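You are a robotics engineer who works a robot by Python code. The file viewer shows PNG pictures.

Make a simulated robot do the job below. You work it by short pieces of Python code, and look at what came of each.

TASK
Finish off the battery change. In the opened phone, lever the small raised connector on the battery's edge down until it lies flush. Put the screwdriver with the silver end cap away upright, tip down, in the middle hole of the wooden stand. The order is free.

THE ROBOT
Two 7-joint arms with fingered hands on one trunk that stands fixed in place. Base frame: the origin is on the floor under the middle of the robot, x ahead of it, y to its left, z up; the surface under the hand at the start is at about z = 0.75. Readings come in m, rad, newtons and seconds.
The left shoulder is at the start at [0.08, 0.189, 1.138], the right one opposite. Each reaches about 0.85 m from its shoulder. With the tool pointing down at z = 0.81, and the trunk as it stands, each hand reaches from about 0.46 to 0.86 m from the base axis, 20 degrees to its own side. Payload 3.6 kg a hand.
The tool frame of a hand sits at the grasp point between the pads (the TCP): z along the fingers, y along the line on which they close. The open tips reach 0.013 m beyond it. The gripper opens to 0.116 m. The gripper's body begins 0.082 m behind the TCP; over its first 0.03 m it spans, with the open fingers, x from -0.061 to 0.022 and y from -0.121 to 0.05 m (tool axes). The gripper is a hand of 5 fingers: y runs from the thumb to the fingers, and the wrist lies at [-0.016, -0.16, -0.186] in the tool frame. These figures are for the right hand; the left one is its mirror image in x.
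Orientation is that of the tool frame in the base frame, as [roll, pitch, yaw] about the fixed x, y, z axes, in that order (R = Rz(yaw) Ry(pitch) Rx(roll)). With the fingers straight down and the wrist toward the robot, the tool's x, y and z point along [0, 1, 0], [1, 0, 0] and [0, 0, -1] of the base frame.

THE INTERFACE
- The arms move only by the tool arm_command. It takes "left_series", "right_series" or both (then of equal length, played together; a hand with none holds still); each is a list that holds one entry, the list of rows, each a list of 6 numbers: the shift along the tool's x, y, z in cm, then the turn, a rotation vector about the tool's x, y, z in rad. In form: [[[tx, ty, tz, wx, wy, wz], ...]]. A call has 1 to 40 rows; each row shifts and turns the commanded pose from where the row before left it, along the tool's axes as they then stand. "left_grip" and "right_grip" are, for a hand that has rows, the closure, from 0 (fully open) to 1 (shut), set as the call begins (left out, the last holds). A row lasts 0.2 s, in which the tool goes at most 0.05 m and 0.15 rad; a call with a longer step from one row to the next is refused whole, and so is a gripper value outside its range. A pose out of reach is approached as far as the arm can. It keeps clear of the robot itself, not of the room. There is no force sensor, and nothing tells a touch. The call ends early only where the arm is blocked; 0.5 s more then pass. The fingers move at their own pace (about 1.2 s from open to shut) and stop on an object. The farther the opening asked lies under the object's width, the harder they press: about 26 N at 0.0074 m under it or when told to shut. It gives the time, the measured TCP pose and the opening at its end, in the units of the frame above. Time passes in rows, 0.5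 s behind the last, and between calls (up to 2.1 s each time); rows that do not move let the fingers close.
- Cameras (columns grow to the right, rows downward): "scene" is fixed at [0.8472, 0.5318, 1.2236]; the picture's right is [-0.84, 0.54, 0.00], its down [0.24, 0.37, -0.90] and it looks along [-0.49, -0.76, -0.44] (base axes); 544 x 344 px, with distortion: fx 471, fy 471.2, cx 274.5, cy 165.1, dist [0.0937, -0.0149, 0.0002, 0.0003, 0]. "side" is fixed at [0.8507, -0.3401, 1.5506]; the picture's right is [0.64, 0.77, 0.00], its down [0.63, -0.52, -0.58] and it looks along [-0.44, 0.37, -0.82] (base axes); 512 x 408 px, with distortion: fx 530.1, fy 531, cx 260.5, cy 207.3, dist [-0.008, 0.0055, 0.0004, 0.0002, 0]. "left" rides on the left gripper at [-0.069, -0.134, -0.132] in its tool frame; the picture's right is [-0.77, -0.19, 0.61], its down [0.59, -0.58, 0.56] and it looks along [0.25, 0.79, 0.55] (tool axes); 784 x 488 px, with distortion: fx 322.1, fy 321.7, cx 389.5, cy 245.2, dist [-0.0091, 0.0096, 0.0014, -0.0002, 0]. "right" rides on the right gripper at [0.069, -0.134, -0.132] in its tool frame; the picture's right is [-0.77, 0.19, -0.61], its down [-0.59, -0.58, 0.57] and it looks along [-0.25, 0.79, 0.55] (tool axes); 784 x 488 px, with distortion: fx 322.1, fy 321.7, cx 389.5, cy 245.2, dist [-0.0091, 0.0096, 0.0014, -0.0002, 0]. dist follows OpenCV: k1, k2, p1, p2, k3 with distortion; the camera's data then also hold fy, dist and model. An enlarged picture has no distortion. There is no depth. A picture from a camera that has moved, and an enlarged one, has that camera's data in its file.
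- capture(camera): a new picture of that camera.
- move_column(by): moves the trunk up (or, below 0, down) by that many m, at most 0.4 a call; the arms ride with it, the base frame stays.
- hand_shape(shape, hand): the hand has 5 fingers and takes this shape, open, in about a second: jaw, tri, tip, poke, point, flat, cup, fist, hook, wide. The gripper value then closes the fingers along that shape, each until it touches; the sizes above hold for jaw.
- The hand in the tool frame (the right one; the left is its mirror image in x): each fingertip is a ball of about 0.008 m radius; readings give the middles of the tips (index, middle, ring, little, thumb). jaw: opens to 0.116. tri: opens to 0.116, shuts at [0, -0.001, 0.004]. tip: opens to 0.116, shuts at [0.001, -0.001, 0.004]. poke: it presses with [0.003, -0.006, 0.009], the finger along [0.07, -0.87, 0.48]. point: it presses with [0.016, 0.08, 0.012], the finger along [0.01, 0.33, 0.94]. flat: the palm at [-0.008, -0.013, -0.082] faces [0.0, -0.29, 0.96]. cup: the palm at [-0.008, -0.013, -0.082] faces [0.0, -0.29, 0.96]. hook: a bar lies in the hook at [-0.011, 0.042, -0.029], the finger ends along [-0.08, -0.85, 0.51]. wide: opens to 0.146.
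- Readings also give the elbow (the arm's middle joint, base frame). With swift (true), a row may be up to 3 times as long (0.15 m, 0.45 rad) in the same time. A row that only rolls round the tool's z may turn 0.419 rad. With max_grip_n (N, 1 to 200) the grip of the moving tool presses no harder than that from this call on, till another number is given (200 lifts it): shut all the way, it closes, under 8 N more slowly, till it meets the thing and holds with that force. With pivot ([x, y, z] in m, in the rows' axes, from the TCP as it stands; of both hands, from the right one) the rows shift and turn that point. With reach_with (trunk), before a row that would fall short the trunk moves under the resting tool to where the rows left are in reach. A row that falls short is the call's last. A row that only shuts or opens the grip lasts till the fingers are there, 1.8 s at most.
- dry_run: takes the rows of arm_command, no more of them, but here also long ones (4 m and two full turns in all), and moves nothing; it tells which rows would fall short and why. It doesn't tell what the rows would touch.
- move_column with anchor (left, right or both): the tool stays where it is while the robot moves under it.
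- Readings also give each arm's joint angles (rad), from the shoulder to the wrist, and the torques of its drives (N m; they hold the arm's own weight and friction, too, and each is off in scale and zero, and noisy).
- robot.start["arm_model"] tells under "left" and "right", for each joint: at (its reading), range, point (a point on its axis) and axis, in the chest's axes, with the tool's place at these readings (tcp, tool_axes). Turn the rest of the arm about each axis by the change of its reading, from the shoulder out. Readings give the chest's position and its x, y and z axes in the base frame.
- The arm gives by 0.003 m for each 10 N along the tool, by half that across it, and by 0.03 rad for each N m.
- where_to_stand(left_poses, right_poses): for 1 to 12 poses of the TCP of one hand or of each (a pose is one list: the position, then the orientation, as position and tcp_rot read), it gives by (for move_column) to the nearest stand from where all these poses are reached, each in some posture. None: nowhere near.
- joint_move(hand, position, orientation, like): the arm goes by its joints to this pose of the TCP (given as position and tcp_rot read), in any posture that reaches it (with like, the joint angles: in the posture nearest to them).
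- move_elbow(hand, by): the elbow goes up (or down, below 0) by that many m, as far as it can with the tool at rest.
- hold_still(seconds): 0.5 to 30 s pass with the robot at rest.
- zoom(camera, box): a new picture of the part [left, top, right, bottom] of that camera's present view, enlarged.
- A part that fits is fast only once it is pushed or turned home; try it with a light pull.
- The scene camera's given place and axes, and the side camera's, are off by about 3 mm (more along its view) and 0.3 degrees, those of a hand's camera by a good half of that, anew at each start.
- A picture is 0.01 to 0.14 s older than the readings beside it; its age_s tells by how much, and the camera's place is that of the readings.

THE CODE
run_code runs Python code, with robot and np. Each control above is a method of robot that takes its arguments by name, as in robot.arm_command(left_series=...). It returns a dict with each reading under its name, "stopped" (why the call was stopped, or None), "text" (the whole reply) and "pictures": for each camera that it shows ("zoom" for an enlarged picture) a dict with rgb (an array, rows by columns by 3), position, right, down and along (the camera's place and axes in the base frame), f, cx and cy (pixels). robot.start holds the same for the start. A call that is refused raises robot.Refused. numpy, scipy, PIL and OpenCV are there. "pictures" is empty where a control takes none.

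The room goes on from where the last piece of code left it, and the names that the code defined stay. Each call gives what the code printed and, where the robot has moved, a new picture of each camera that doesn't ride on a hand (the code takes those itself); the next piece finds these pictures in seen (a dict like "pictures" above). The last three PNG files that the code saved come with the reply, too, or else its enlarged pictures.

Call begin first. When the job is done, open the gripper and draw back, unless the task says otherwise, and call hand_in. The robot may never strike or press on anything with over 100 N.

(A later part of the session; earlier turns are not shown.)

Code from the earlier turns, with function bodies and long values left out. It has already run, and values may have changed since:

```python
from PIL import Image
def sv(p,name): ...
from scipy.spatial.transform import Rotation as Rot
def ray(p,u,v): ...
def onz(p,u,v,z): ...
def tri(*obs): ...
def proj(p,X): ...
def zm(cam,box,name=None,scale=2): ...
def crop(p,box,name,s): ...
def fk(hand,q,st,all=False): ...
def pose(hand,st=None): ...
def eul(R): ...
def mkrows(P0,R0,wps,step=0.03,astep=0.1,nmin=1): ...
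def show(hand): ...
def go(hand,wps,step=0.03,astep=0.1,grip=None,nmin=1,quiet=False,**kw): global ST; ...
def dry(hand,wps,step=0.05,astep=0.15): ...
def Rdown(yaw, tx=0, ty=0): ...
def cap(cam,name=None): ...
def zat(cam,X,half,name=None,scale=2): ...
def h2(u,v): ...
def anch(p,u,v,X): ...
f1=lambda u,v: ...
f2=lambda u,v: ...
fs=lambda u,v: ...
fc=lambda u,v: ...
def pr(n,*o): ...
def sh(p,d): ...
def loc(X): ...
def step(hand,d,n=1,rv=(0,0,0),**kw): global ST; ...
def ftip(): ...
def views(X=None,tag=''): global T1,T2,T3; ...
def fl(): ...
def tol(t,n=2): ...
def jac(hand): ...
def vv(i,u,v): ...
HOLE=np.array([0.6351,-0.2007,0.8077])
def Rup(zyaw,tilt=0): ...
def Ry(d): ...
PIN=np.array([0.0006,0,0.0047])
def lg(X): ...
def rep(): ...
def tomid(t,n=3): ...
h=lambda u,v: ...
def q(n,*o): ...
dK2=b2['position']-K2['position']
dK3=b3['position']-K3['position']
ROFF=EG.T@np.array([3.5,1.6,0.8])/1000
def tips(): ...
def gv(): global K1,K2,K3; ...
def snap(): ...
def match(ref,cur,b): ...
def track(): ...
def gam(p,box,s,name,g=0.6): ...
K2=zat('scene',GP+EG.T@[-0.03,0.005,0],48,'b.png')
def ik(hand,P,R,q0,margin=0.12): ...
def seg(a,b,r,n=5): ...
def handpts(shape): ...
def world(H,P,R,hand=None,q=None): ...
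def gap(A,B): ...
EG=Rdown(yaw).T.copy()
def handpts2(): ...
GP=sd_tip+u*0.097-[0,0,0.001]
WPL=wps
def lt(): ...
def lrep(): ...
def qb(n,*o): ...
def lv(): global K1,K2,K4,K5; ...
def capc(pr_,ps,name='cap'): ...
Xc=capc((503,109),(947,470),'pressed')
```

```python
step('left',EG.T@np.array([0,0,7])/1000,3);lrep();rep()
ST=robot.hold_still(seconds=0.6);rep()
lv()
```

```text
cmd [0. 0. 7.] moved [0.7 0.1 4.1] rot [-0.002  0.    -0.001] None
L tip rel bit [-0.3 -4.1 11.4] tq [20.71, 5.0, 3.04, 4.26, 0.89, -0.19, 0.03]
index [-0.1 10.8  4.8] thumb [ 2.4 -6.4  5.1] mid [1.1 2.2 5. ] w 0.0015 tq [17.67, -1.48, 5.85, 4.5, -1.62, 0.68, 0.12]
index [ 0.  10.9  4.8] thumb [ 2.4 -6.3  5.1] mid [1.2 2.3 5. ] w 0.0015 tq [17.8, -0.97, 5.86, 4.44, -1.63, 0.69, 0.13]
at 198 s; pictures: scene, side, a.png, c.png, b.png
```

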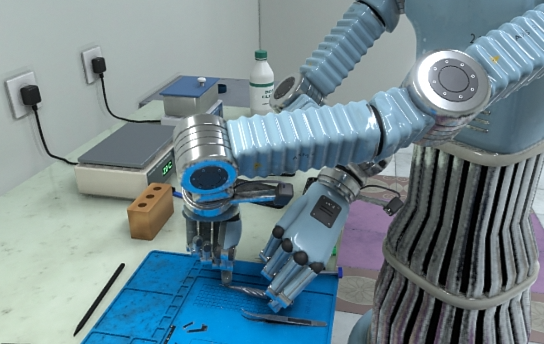

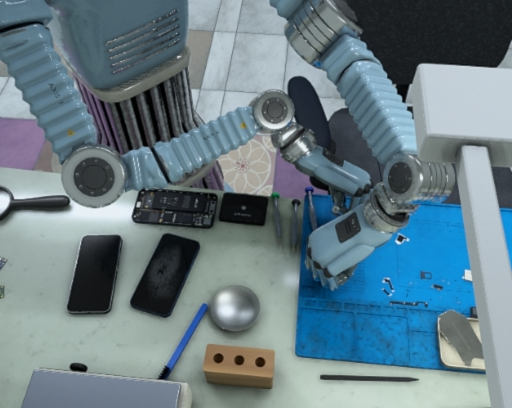

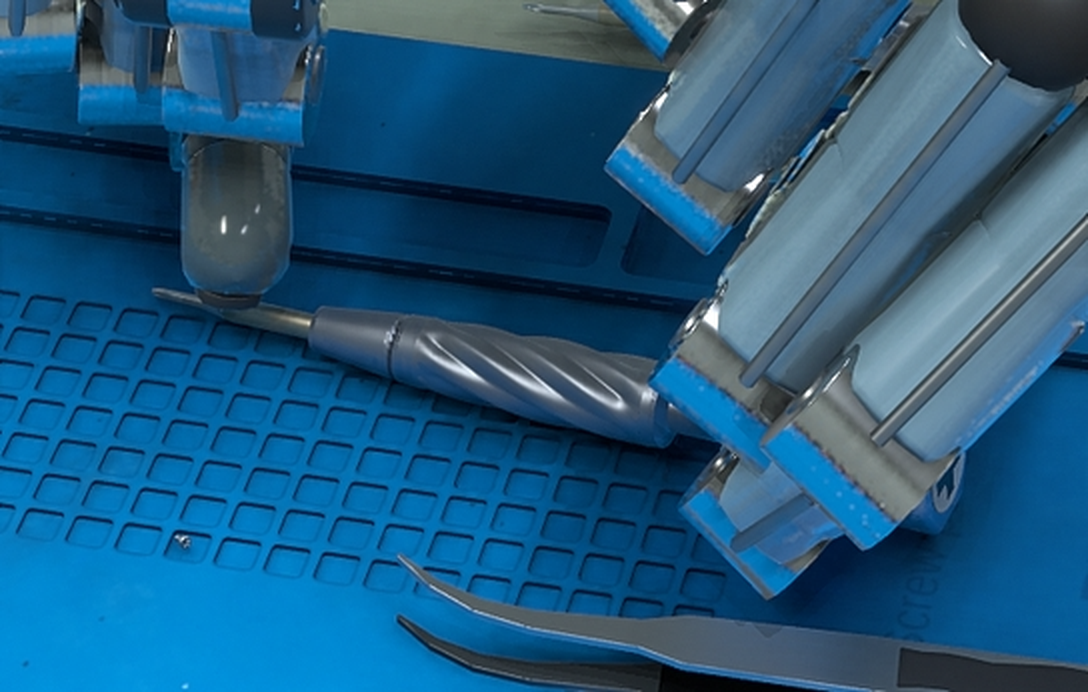

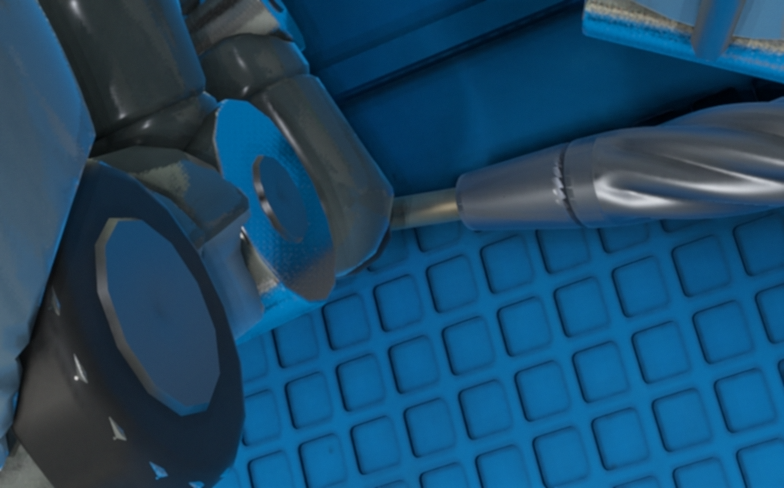

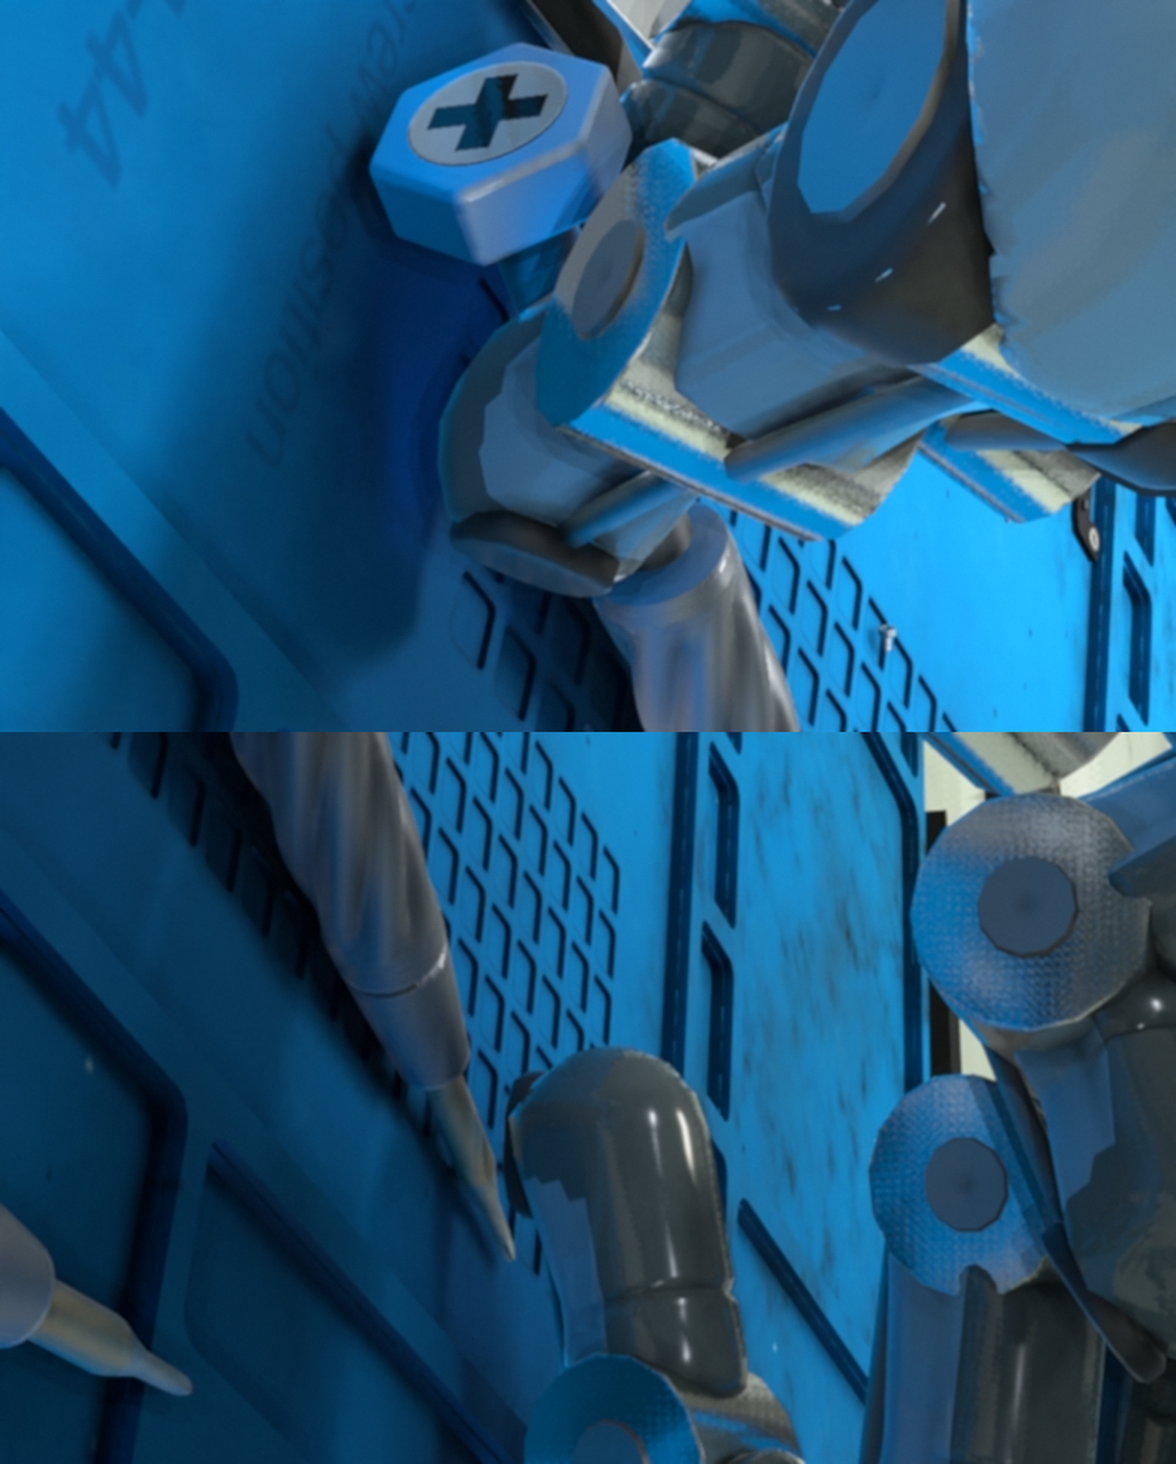

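```python
c=cap('right');uu,vv_=proj(c,GP+[0,0,0.004]);BOXR=[int(uu-65),int(vv_-45),int(uu+65),int(vv_+36)]
RR0=zm('right',BOXR)
P,R=pose('right');uc,vc=proj(RR0,Xc);TB=(int(uc-75),int(vc-45),int(uc+55),int(vc+45));print(BOXR,TB)
def slip(name=None):
    p=zm('right',BOXR,name,1);m=match(RR0,p,TB);print('   cap shift px',np.round(m,2),'w',ST['right_width'],'t',ST['clock']);return p
Pl,Rl=pose('left')
go('left',[(Pl+[0.002,0,0.03],Rl),WPL[3]],step=0.012,quiet=True);slip();rep()
go('left',[WPL[2],WPL[1],WPL[0]],step=0.03,astep=0.14,quiet=True);slip('a.png');rep()
sv(RR0,'b.png')
```

```text
[311, 264, 441, 345] (257, 52, 387, 142)
   cap shift px [-0.2  -0.86  1.  ] w 0.0016 t 199.4
index [ 0.5 11.9  4.3] thumb [ 2.3 -6.3  5. ] mid [1.4 2.8 4.7] w 0.0016 tq [17.59, -0.95, 5.78, 4.29, -1.6, 0.66, 0.08]
   cap shift px [-1.57 -2.52  0.91] w 0.0016 t 202.7
index [ 0.6 10.2  3.4] thumb [ 1.8 -7.   4.9] mid [1.2 1.6 4.1] w 0.0016 tq [17.77, -1.38, 5.93, 4.79, -1.7, 0.7, 0.09]
at 203 s; pictures: scene, side, a.png, b.png
```

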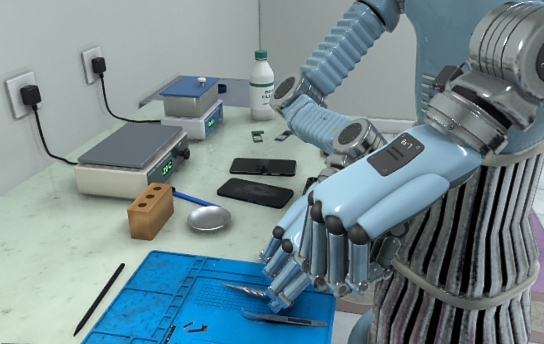

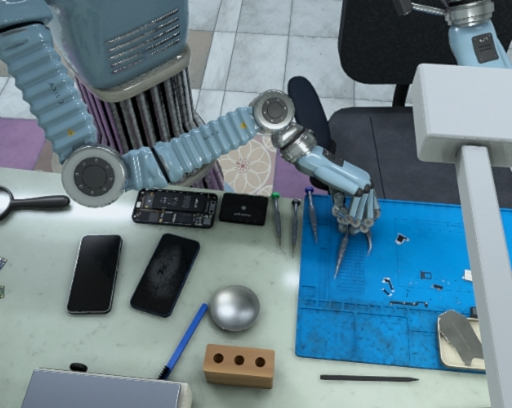

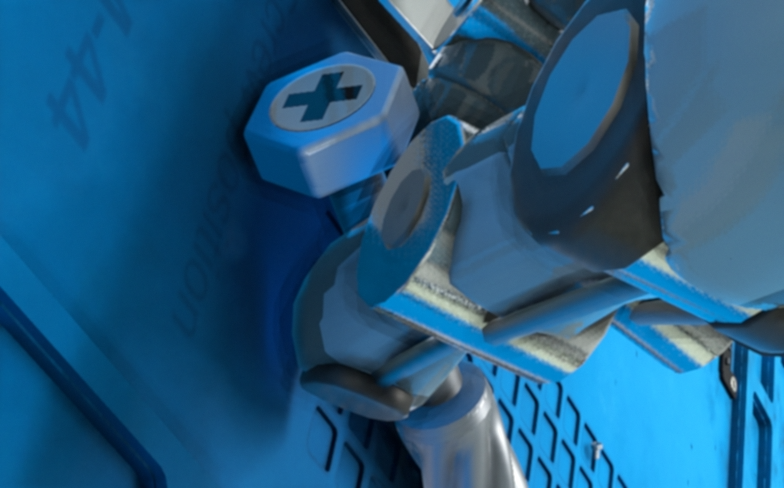

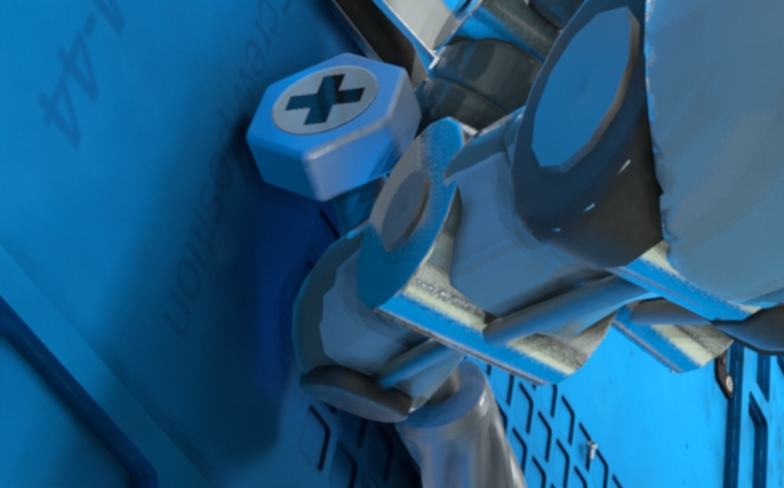

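```python
import inspect
print(BOXR, TB, GP, ROFF, PIN, HOLE)
p=cap('right','a.png')
p=zm('right',BOXR,'b.png',1)
p=cap('scene'); Image.fromarray(p['rgb']).resize((1088,688),Image.LANCZOS).save('c.png')
```

```text
[311, 264, 441, 345] (257, 52, 387, 142) [0.5574 0.0973 0.7606] [-0.0017  0.0035  0.0008] [0.0006 0.     0.0047] [ 0.6351 -0.2007  0.8077]
at 203 s; pictures: a.png, b.png, c.png
```

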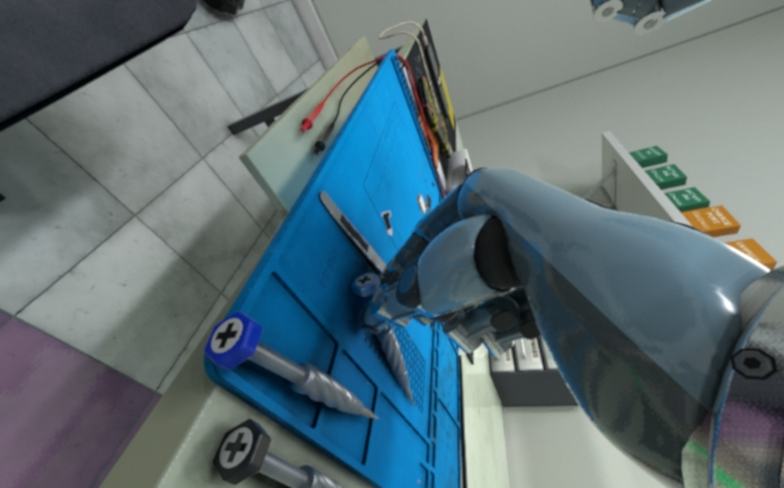

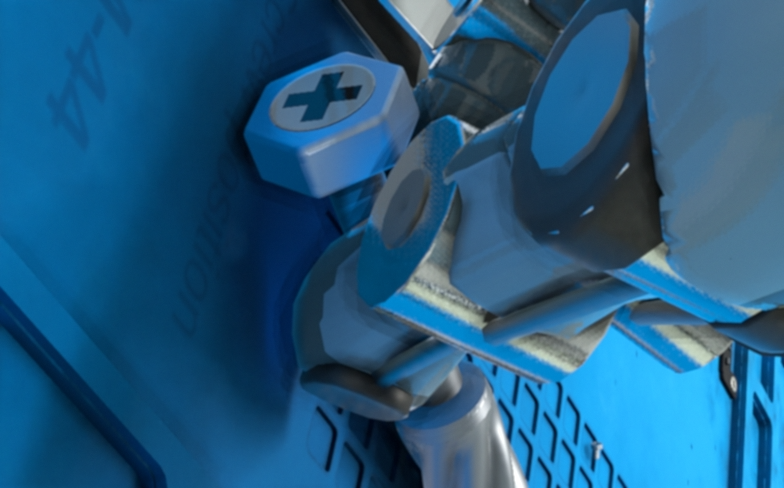

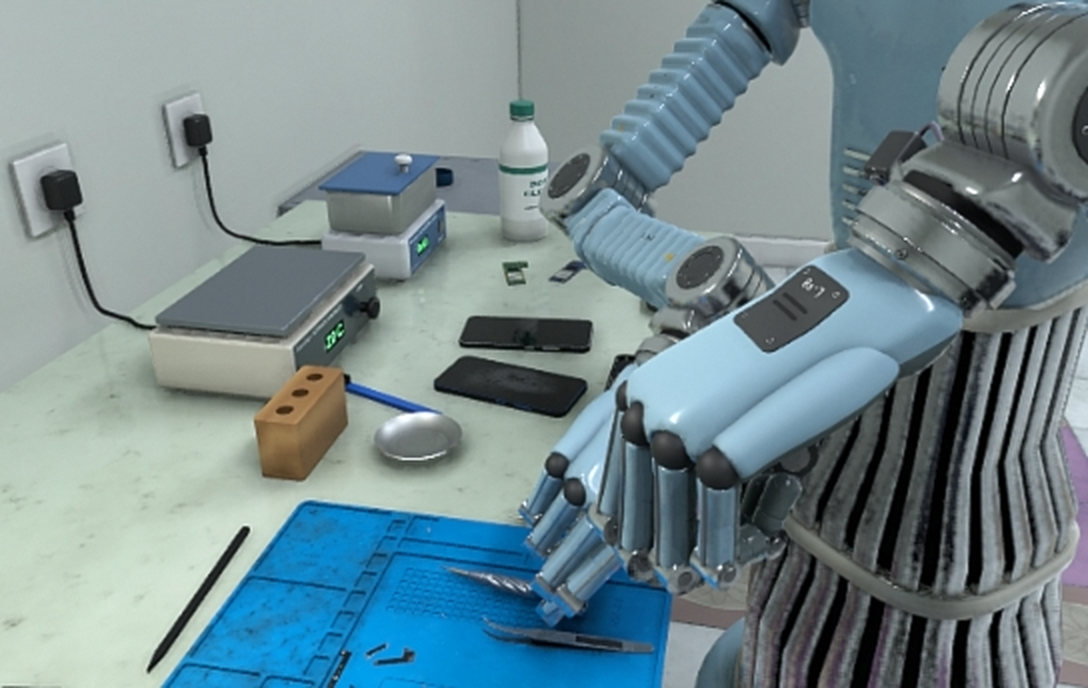

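```python
go('left',[((0.55,0.33,1.03),Rdown(5))],0.03,0.1)
slip();rep()
step('right',[0,0,0.006],2)
slip('a.png');rep()
zat('scene',GP+[0.02,-0.03,0],45,'b.png',2)
zat('side',GP+[0.02,-0.03,0],45,'c.png',2)
```

```text
left P [0.5513 0.3276 1.0289] rpy [ 3.138 -0.003  1.654] w 0.0003 q [0.62, 1.101, 0.127, 2.077, 0.895, -1.625, 0.583] elb [0.2091, 0.4559, 1.0297] stop None
  err [ 0.0013 -0.0024 -0.0011] [ 0.0033 -0.0033 -0.0041]
   cap shift px [-2.73 -1.15  0.91] w 0.0017 t 204.3
index [1.6 9.1 2.7] thumb [ 2.8 -8.2  4. ] mid [2.2 0.5 3.3] w 0.0017 tq [17.69, -1.17, 6.15, 4.24, -1.66, 0.62, 0.12]
cmd [0. 0. 6.] moved [2.  0.6 7.6] rot [0. 0. 0.] None
   cap shift px [ 9.66 -2.08  0.76] w 0.0017 t 205.2
index [ 0.9 11.1 10.3] thumb [ 2.  -6.2 11.6] mid [ 1.4  2.4 10.9] w 0.0017 tq [17.16, -1.63, 5.82, 4.53, -1.83, 0.54, 0.13]
at 205 s; pictures: scene, side, a.png, b.png, c.png
```

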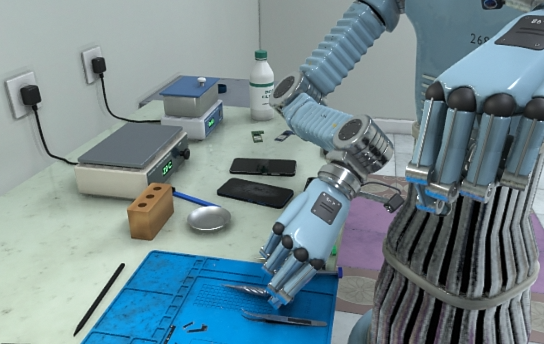

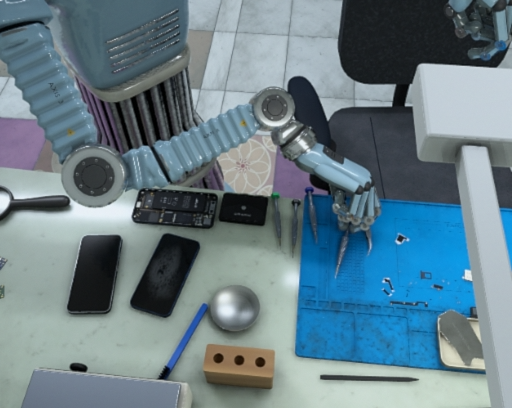

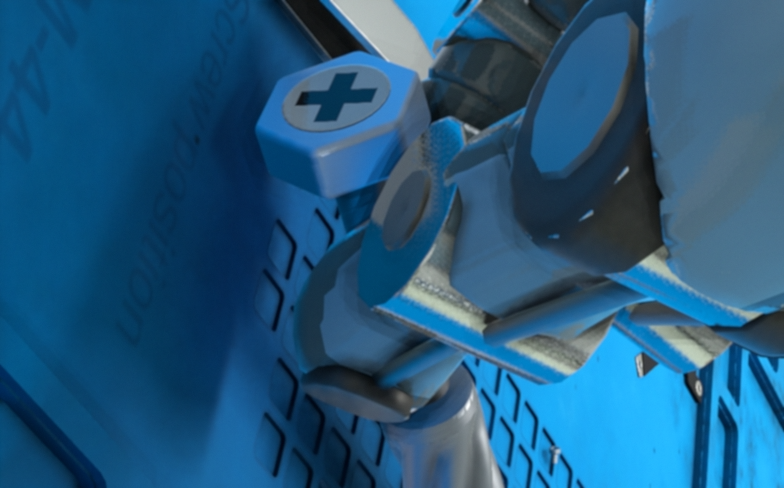

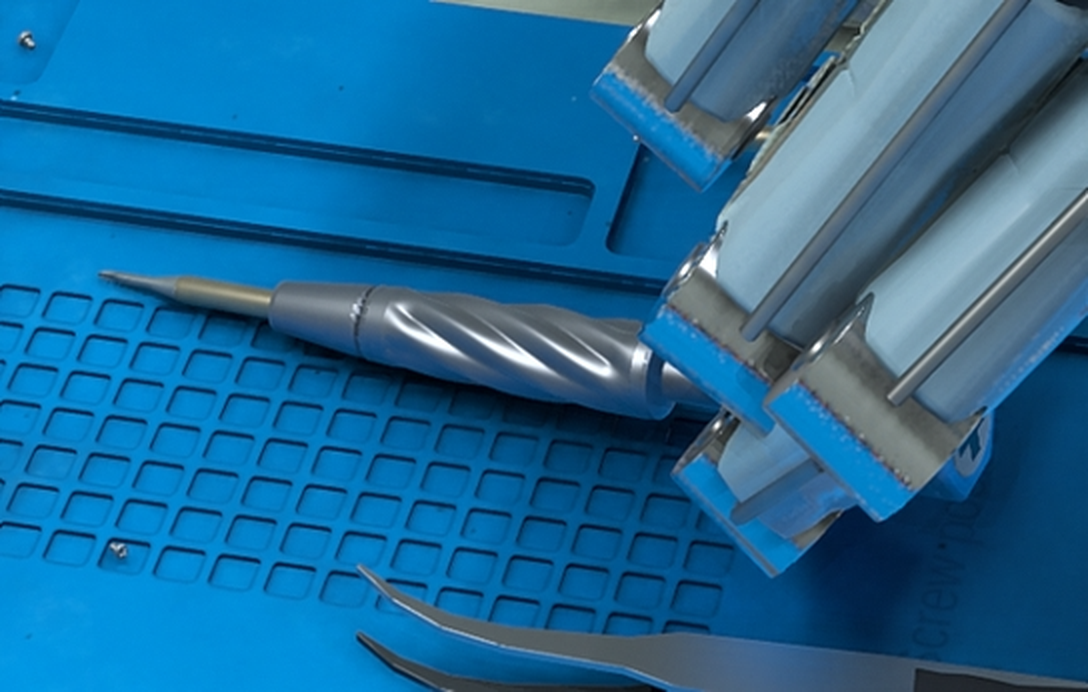

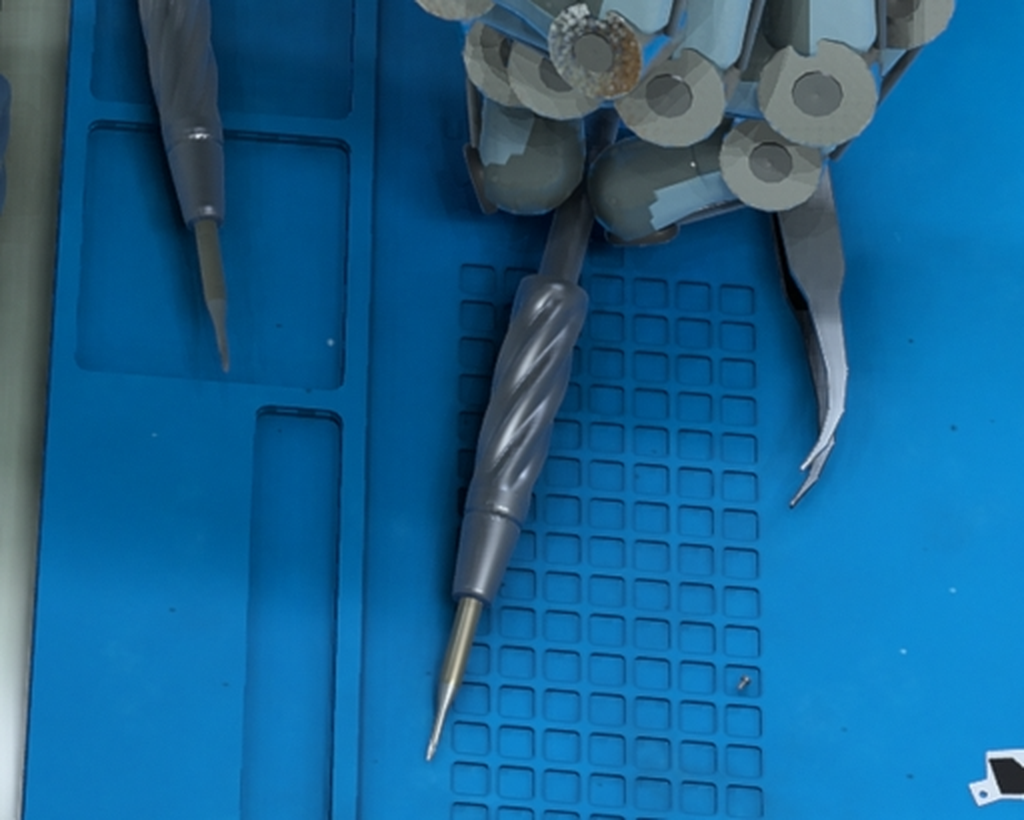

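```python
ps=zat('scene',GP+[0.02,-0.03,0],45); pd=zat('side',GP+[0.02,-0.03,0],45)
print(dK2,dK3)
Xt,e=tri((sh(ps,dK2),*h(100,274)),(sh(pd,dK3),*h(430,760)));print(Xt,e)
Xh,e=tri((sh(ps,dK2),*h(272,307)),(sh(pd,dK3),*h(471,598)));print(Xh,e, np.linalg.norm(Xh-Xt))
Xe,e=tri((sh(ps,dK2),*h(655,368)),(sh(pd,dK3),*h(555,288)));print(Xe,e, np.linalg.norm(Xe-Xt))
ax=(Xe-Xt)/np.linalg.norm(Xe-Xt);print('axis',ax,np.degrees(np.arcsin(ax[2])),np.degrees(np.arctan2(ax[1],ax[0])))
P,R=pose('right')
TT=R.T@(Xt-ROFF-P);AX=R.T@ax;print('tip in tool',TT,'axis in tool',AX)
a,b=tips();m=(a+b)/2;s=(m-Xt)@ax;print('pinch from tip',s,'offset of axis from mid (tool)',R.T@(Xt+s*ax-m))
P0,R0=P.copy(),R.copy();TIP0=Xt-ROFF
hax=np.cross(ax,[0,0,1.]);hax/=np.linalg.norm(hax);th0=np.arcsin(ax[2])
def arc(s,yawtot=-88,lift=0):
    Rn=Rot.from_rotvec([0,0,np.radians(yawtot)*s]).as_matrix()@Rot.from_rotvec(hax*(np.pi/2-th0)*s).as_matrix()@R0
    return TIP0+np.array([0,0,lift])-Rn@TT,Rn
for s in np.linspace(0,1,6):
    Pn,Rn=arc(s);print(round(s,1),Pn.round(3),(Rn@AX).round(2),'z',Rn[:,2].round(2),'wrist',(Pn+Rn@[-0.016,-0.16,-0.186]).round(3),'cam',(Pn+Rn@[0.069,-0.134,-0.132]).round(3))
dry('right',[arc(s) for s in np.linspace(0.1,1,10)])
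```

```text
[-0.0012  0.0002  0.0004] [ 0.001  -0.0006 -0.0006]
[0.6113 0.0184 0.7541] [0.0001, 0.0001]
[0.5978 0.0398 0.7585] [0.0007, 0.0007] 0.025627428059477313
[0.57   0.0831 0.7673] [0.0005, 0.0005] 0.0778729164536076
axis [-0.5302  0.8306  0.1703] 9.802573100576637 122.55428762343398
tip in tool [-0.0728 -0.0089  0.0667] axis in tool [ 0.7675  0.0899 -0.6347]
pinch from tip 0.09872335205808262 offset of axis from mid (tool) [0.0004 0.0007 0.0005]
0.0 [0.561 0.096 0.775] [-0.53  0.83  0.17] z [ 0.3  -0.39 -0.87] wrist [0.387 0.061 0.945] cam [0.379 0.114 0.856]
0.2 [0.591 0.099 0.801] [-0.23  0.87  0.44] z [ 0.1  -0.22 -0.97] wrist [0.427 0.07  0.982] cam [0.429 0.145 0.91 ]
0.4 [0.616 0.085 0.823] [0.03 0.74 0.67] z [ 0.05  0.04 -1.  ] wrist [0.449 0.056 1.001] cam [0.474 0.144 0.951]
0.6 [0.63 0.06 0.84] [0.18 0.5  0.85] z [ 0.15  0.28 -0.95] wrist [0.445 0.039 1.   ] cam [0.499 0.124 0.978]
0.8 [0.627 0.033 0.85 ] [0.17 0.22 0.96] z [ 0.38  0.42 -0.82] wrist [0.419 0.036 0.981] cam [0.498 0.103 0.986]
1.0 [0.609 0.012 0.852] [0. 0. 1.] z [ 0.66  0.4  -0.63] wrist [0.386 0.06  0.944] cam [0.477 0.097 0.977]
every row is in reach
right fingertips at the last pose, as now bent (base frame): [[0.616, 0.008, 0.852], [0.564, 0.006, 0.87], [0.538, -0.005, 0.871], [0.526, -0.011, 0.866], [0.605, 0.021, 0.851]]
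at 205 s; pictures: scene, side, 582_zoom.png, 584_zoom.png
```

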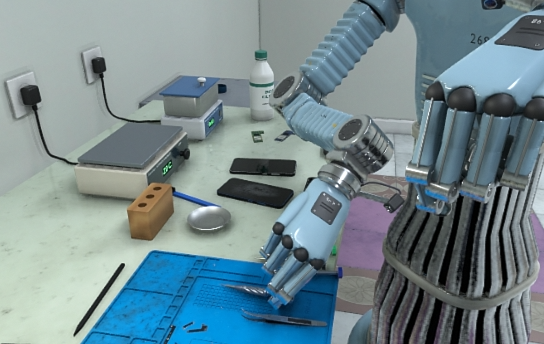

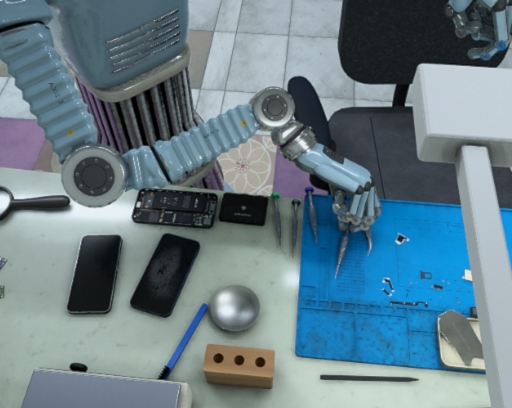

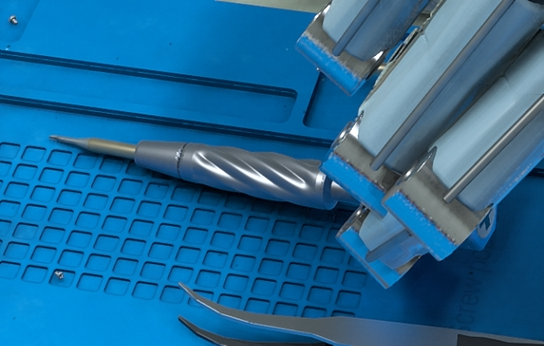

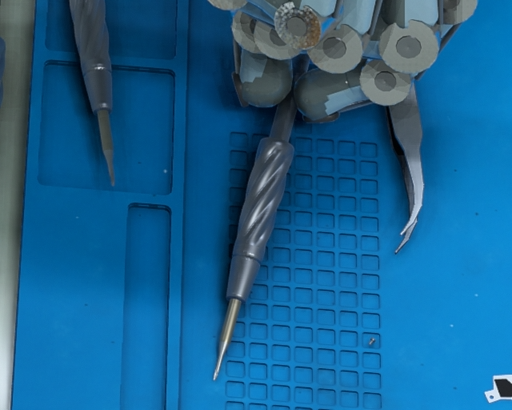

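```python
RR1=zm('right',BOXR)
go('right',[arc(s,lift=0.001) for s in np.linspace(0.04,0.36,9)],0.03,0.12)
slip('a.png');rep()
P,R=pose('right')
zat('scene',P+[0.0,-0.02,-0.03],60,'b.png',2)
zat('side',P+[0.0,-0.02,-0.03],60,'c.png',2)
```

```text
right P [0.61   0.0881 0.821 ] rpy [3.095 0.017 1.665] w 0.0017 q [0.932, 0.192, -0.801, 1.592, -0.012, -1.428, 0.97] elb [0.3123, -0.1855, 0.9256] stop None
  err [-0.002  -0.001   0.0009] [ 0.0003 -0.0043 -0.0017]
   cap shift px [12.59 -1.95  0.75] w 0.0017 t 207.4
index [-38.2  44.7  57.2] thumb [-28.6  30.2  58. ] mid [-33.4  37.4  57.6] w 0.0017 tq [19.15, -0.86, 4.99, 4.97, -1.66, 0.73, 0.11]
at 207 s; pictures: scene, side, a.png, b.png, c.png
```

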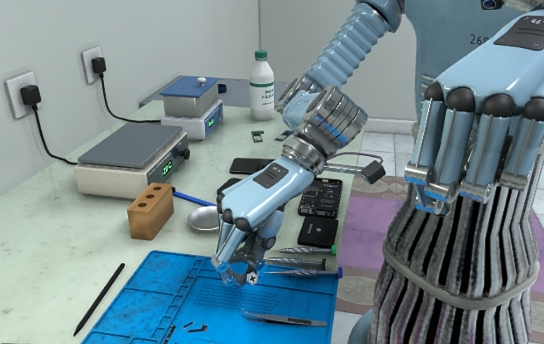

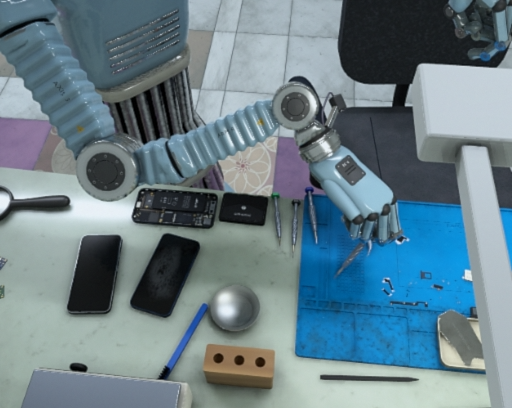

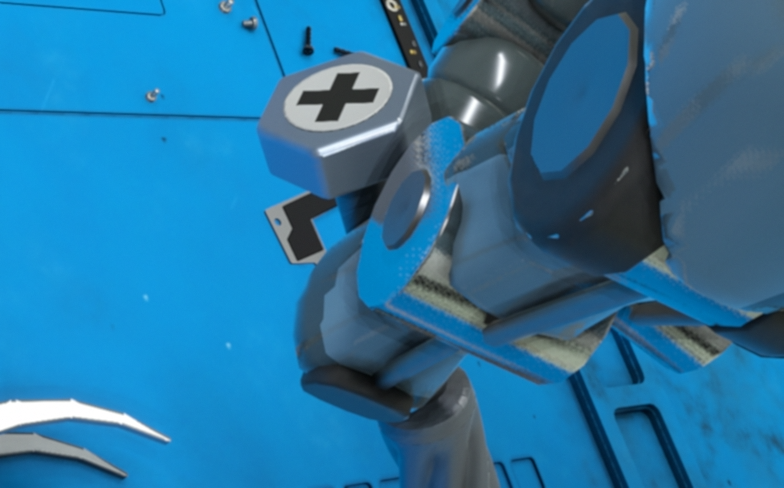

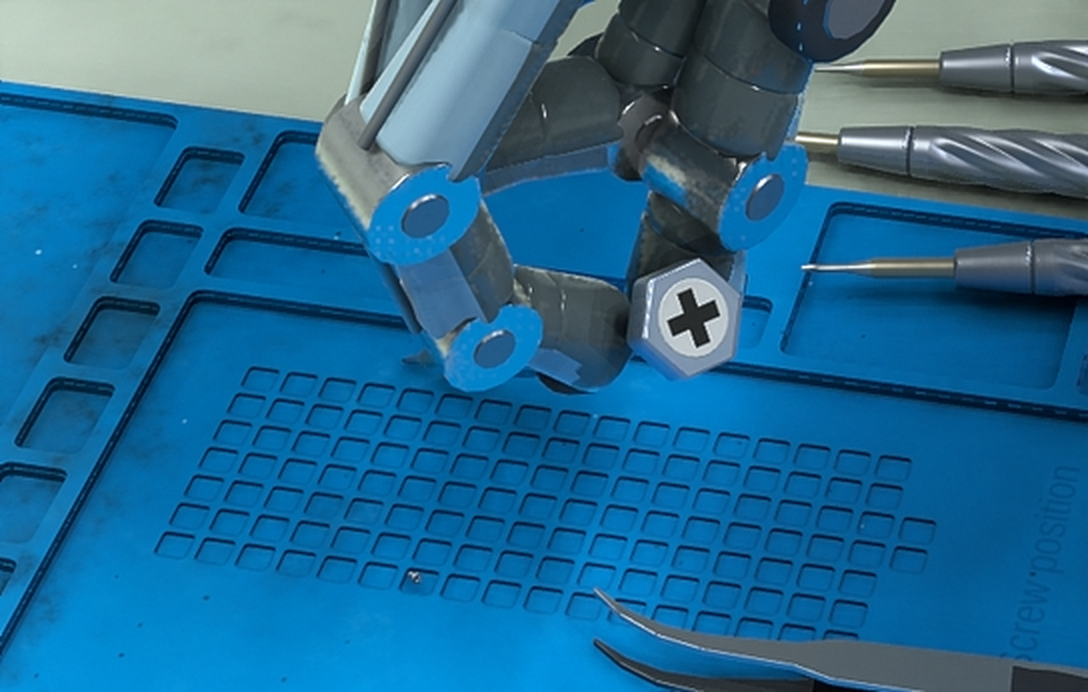

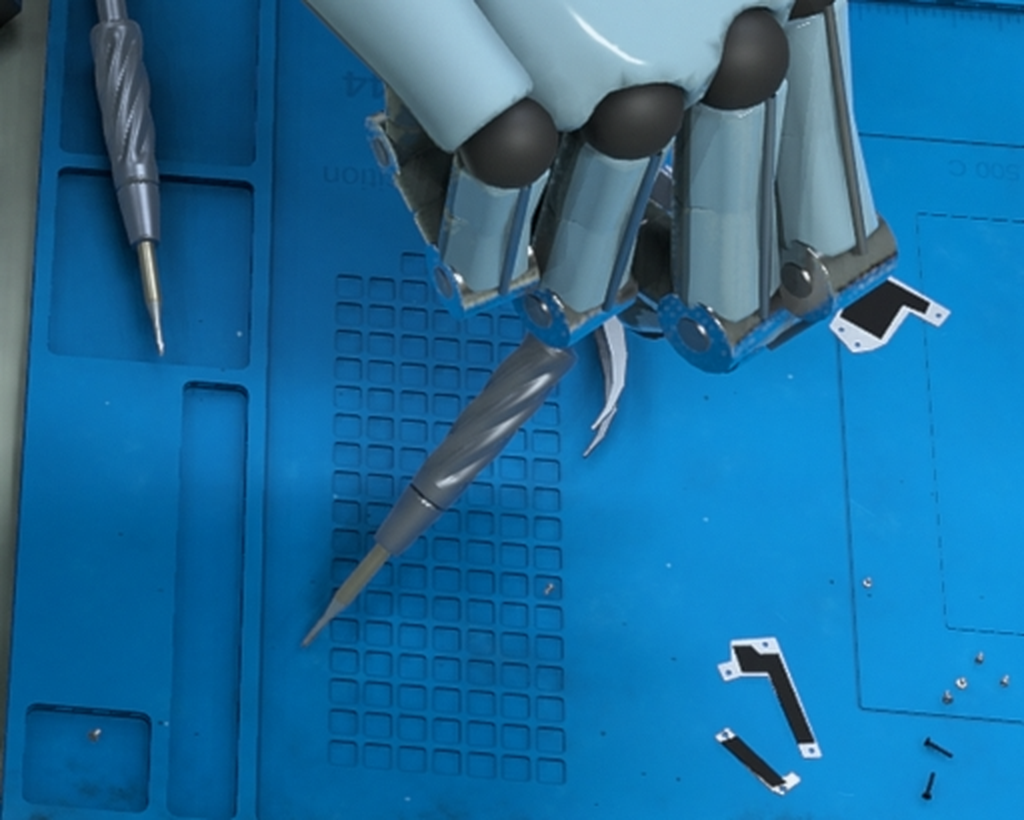

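```python
wps=[arc(s,lift=0.001+0.02*max(0,(s-0.55)/0.45)) for s in np.linspace(0.4,1.0,16)]
go('right',wps,0.03,0.12)
slip('a.png');rep()
P,R=pose('right')
ps=zat('scene',P+[0.0,0,-0.04],70,'b.png',2)
pd=zat('side',P+[0.0,0,-0.04],60,'c.png',2)
```

```text
right P [0.6095 0.0142 0.8719] rpy [ 2.996 -0.874  0.733] w 0.0017 q [0.716, 0.12, -0.803, 1.724, -0.67, -1.644, 2.143] elb [0.254, -0.1802, 0.8773] stop None
  err [ 0.0006  0.0022 -0.0014] [-0.003  -0.0014 -0.    ]
   cap shift px [ 3.33 -0.04  0.62] w 0.0017 t 211.0
index [-101.9   -4.8  112. ] thumb [-85.6  -5.6 110.8] mid [-93.8  -5.2 111.4] w 0.0017 tq [17.12, -3.41, 3.36, 4.86, -2.06, 0.74, -0.02]
at 211 s; pictures: scene, side, a.png, b.png, c.png
```

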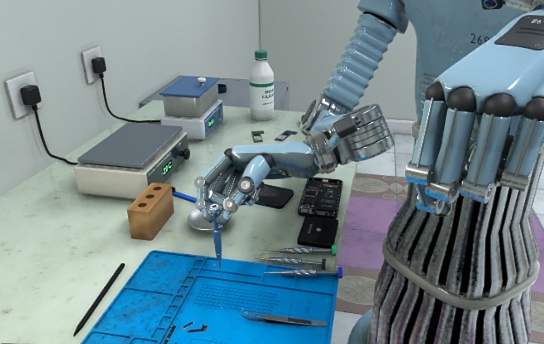

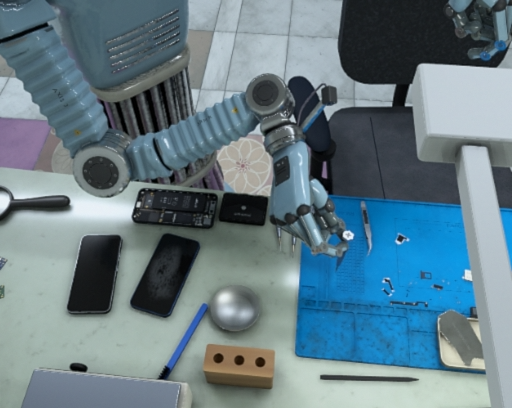

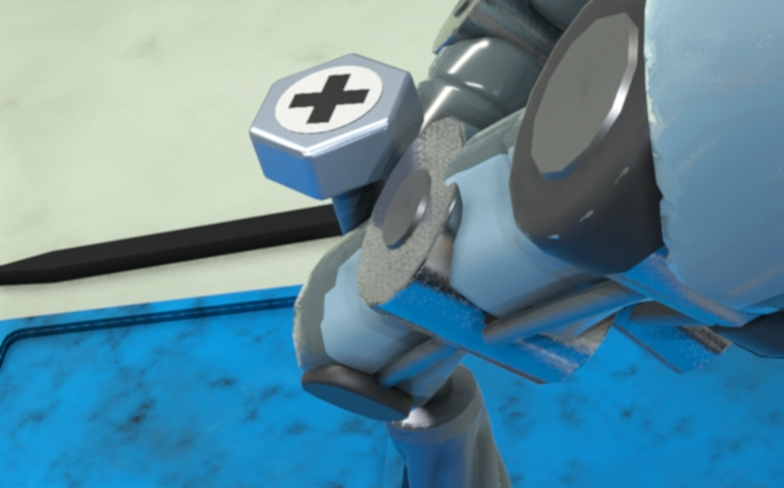

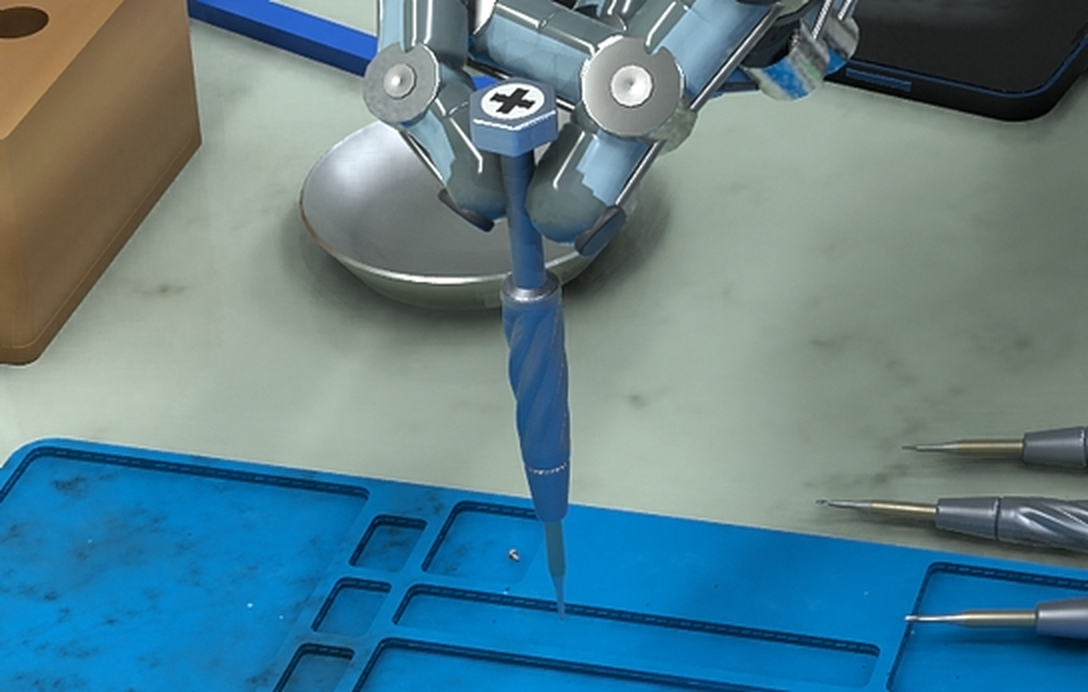

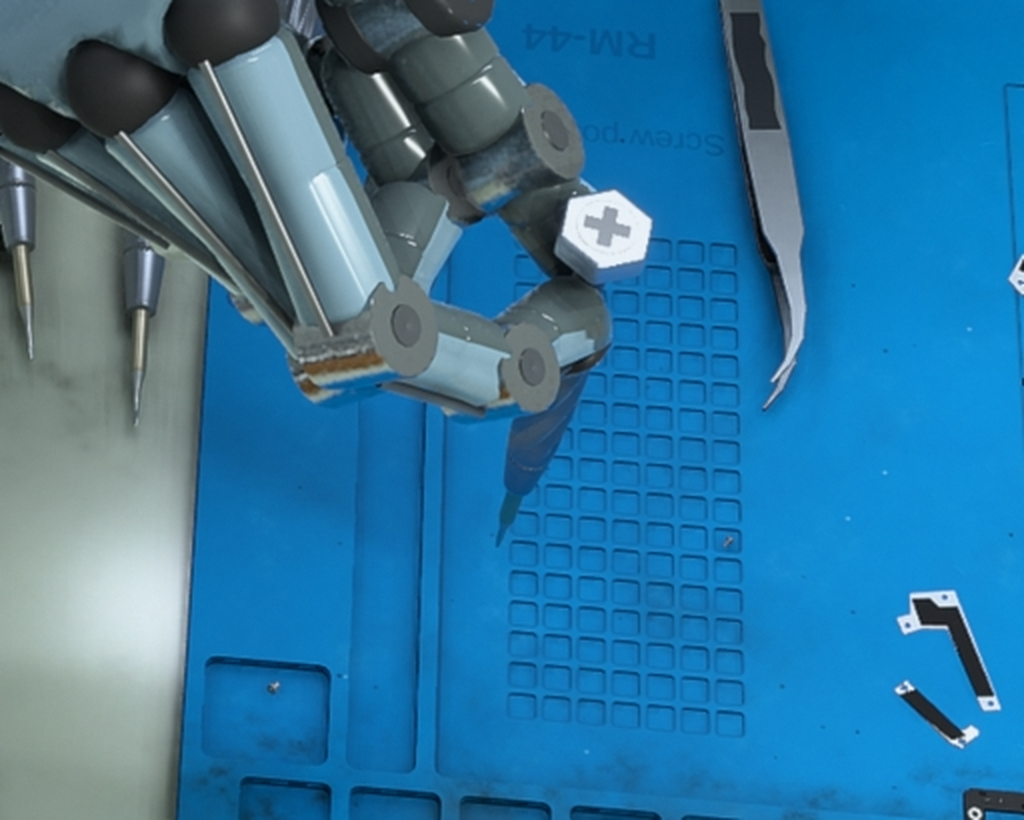

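```python
Xt,e=tri((sh(ps,dK2),*h(562,617)),(sh(pd,dK3),*h(498,547)));print(Xt,e)
Xc,e=tri((sh(ps,dK2),*h(512,101)),(sh(pd,dK3),*h(607,227)));print(Xc,e,np.linalg.norm(Xc-Xt))
ax=(Xc-Xt)/np.linalg.norm(Xc-Xt);print('axis',ax,np.degrees(np.arccos(ax[2])))
P,R=pose('right')
TT=R.T@(Xt-ROFF-P);AX=R.T@ax;print('tip in tool',TT,'axis in tool',AX)
a,b=tips();m=(a+b)/2;s=(m-Xt)@ax;print('pinch from tip',s,'offset of axis from mid (tool)',R.T@(Xt+s*ax-m))
print([ (j['range']) for j in robot.start['arm_model']['right']['joints']] if 'joints' in robot.start['arm_model']['right'] else robot.start['arm_model']['right'])
def Rz(d): return Rot.from_euler('z',d,degrees=True).as_matrix()
RV=R.copy()
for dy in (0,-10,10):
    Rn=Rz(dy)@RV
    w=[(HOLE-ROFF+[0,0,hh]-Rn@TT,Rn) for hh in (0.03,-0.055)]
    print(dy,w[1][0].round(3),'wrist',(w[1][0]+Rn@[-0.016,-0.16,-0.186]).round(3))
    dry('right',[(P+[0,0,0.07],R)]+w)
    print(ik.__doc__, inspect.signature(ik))
```

```text
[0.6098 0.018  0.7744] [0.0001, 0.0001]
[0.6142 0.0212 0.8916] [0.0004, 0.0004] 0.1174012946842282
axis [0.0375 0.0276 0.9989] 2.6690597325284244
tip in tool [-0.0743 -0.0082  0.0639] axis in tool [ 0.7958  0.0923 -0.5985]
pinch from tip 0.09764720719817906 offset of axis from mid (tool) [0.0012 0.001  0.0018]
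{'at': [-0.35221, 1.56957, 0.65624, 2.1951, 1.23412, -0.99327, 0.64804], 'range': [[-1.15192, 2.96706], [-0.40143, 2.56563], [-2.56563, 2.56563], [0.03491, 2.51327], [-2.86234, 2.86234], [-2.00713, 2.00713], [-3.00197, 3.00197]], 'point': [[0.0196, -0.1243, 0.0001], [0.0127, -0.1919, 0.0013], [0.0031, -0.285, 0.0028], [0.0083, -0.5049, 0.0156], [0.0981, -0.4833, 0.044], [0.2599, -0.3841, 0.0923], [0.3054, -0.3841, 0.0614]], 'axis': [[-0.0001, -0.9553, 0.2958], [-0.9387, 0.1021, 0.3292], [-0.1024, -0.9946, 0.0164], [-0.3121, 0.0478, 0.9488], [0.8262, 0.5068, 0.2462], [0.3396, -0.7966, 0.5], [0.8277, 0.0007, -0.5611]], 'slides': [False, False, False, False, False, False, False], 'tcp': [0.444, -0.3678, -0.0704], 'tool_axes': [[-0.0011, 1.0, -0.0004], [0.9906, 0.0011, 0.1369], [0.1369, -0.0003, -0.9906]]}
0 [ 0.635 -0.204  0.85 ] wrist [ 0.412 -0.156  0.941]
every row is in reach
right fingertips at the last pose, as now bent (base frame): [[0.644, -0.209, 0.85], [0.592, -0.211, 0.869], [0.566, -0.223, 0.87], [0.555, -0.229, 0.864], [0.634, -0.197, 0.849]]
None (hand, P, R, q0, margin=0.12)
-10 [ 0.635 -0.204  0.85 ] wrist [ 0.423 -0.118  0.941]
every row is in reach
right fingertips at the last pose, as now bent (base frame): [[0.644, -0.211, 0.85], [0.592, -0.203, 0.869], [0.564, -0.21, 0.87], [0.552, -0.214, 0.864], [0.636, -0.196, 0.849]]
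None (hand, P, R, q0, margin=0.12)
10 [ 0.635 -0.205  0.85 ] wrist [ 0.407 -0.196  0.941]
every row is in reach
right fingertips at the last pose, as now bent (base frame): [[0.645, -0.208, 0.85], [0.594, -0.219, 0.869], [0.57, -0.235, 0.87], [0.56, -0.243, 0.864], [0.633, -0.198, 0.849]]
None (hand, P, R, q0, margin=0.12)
at 211 s; pictures: scene, side
```

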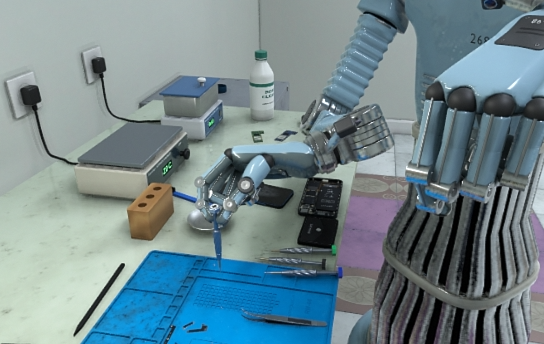

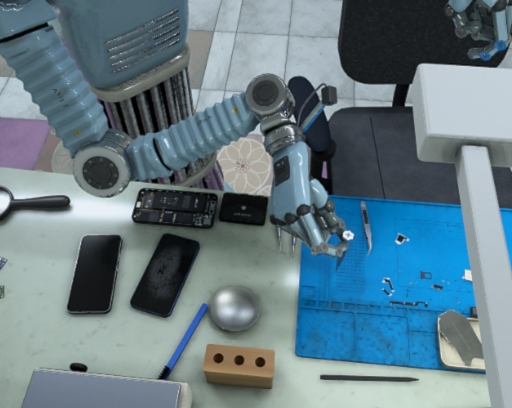

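```python
RV2=Rz(-10)@RV
Pup=P+np.array([0,0,0.062])
Pov=HOLE-ROFF+[0,0,0.026]-RV2@TT
def ease(A,B,n): return [A+(B-A)*(0.5-0.5*np.cos(np.pi*k/n)) for k in range(1,n+1)]
wps=[(p_,RV) for p_ in ease(P,Pup,5)]
wps+=[(p_,Rz(-10*(0.5-0.5*np.cos(np.pi*(k+1)/14)))@RV) for k,p_ in enumerate(ease(Pup,Pov,14))]
go('right',wps,0.04,0.12)
slip('a.png');rep()
P,R=pose('right')
ps=zat('scene',HOLE+[0.0,0,0.06],65,'b.png',2)
pd=zat('side',HOLE+[0.0,0,0.06],62,'c.png',2)
```

```text
right P [ 0.6365 -0.2059  0.9304] rpy [ 3.003 -0.872  0.553] w 0.0005 q [0.618, 0.483, -0.435, 1.993, -0.421, -1.623, 1.976] elb [0.2432, -0.3019, 0.8942] stop None
  err [ 0.0017 -0.0018 -0.0008] [ 0.0028  0.0041 -0.0001]
   cap shift px [-3.55  8.84  0.65] w 0.0005 t 215.1
index [-292.9 -120.8  169.4] thumb [-276.1 -118.4  169. ] mid [-284.5 -119.6  169.2] w 0.0005 tq [16.71, 5.19, 4.35, 4.35, -2.03, 0.93, -0.03]
at 215 s; pictures: scene, side, a.png, b.png, c.png
```

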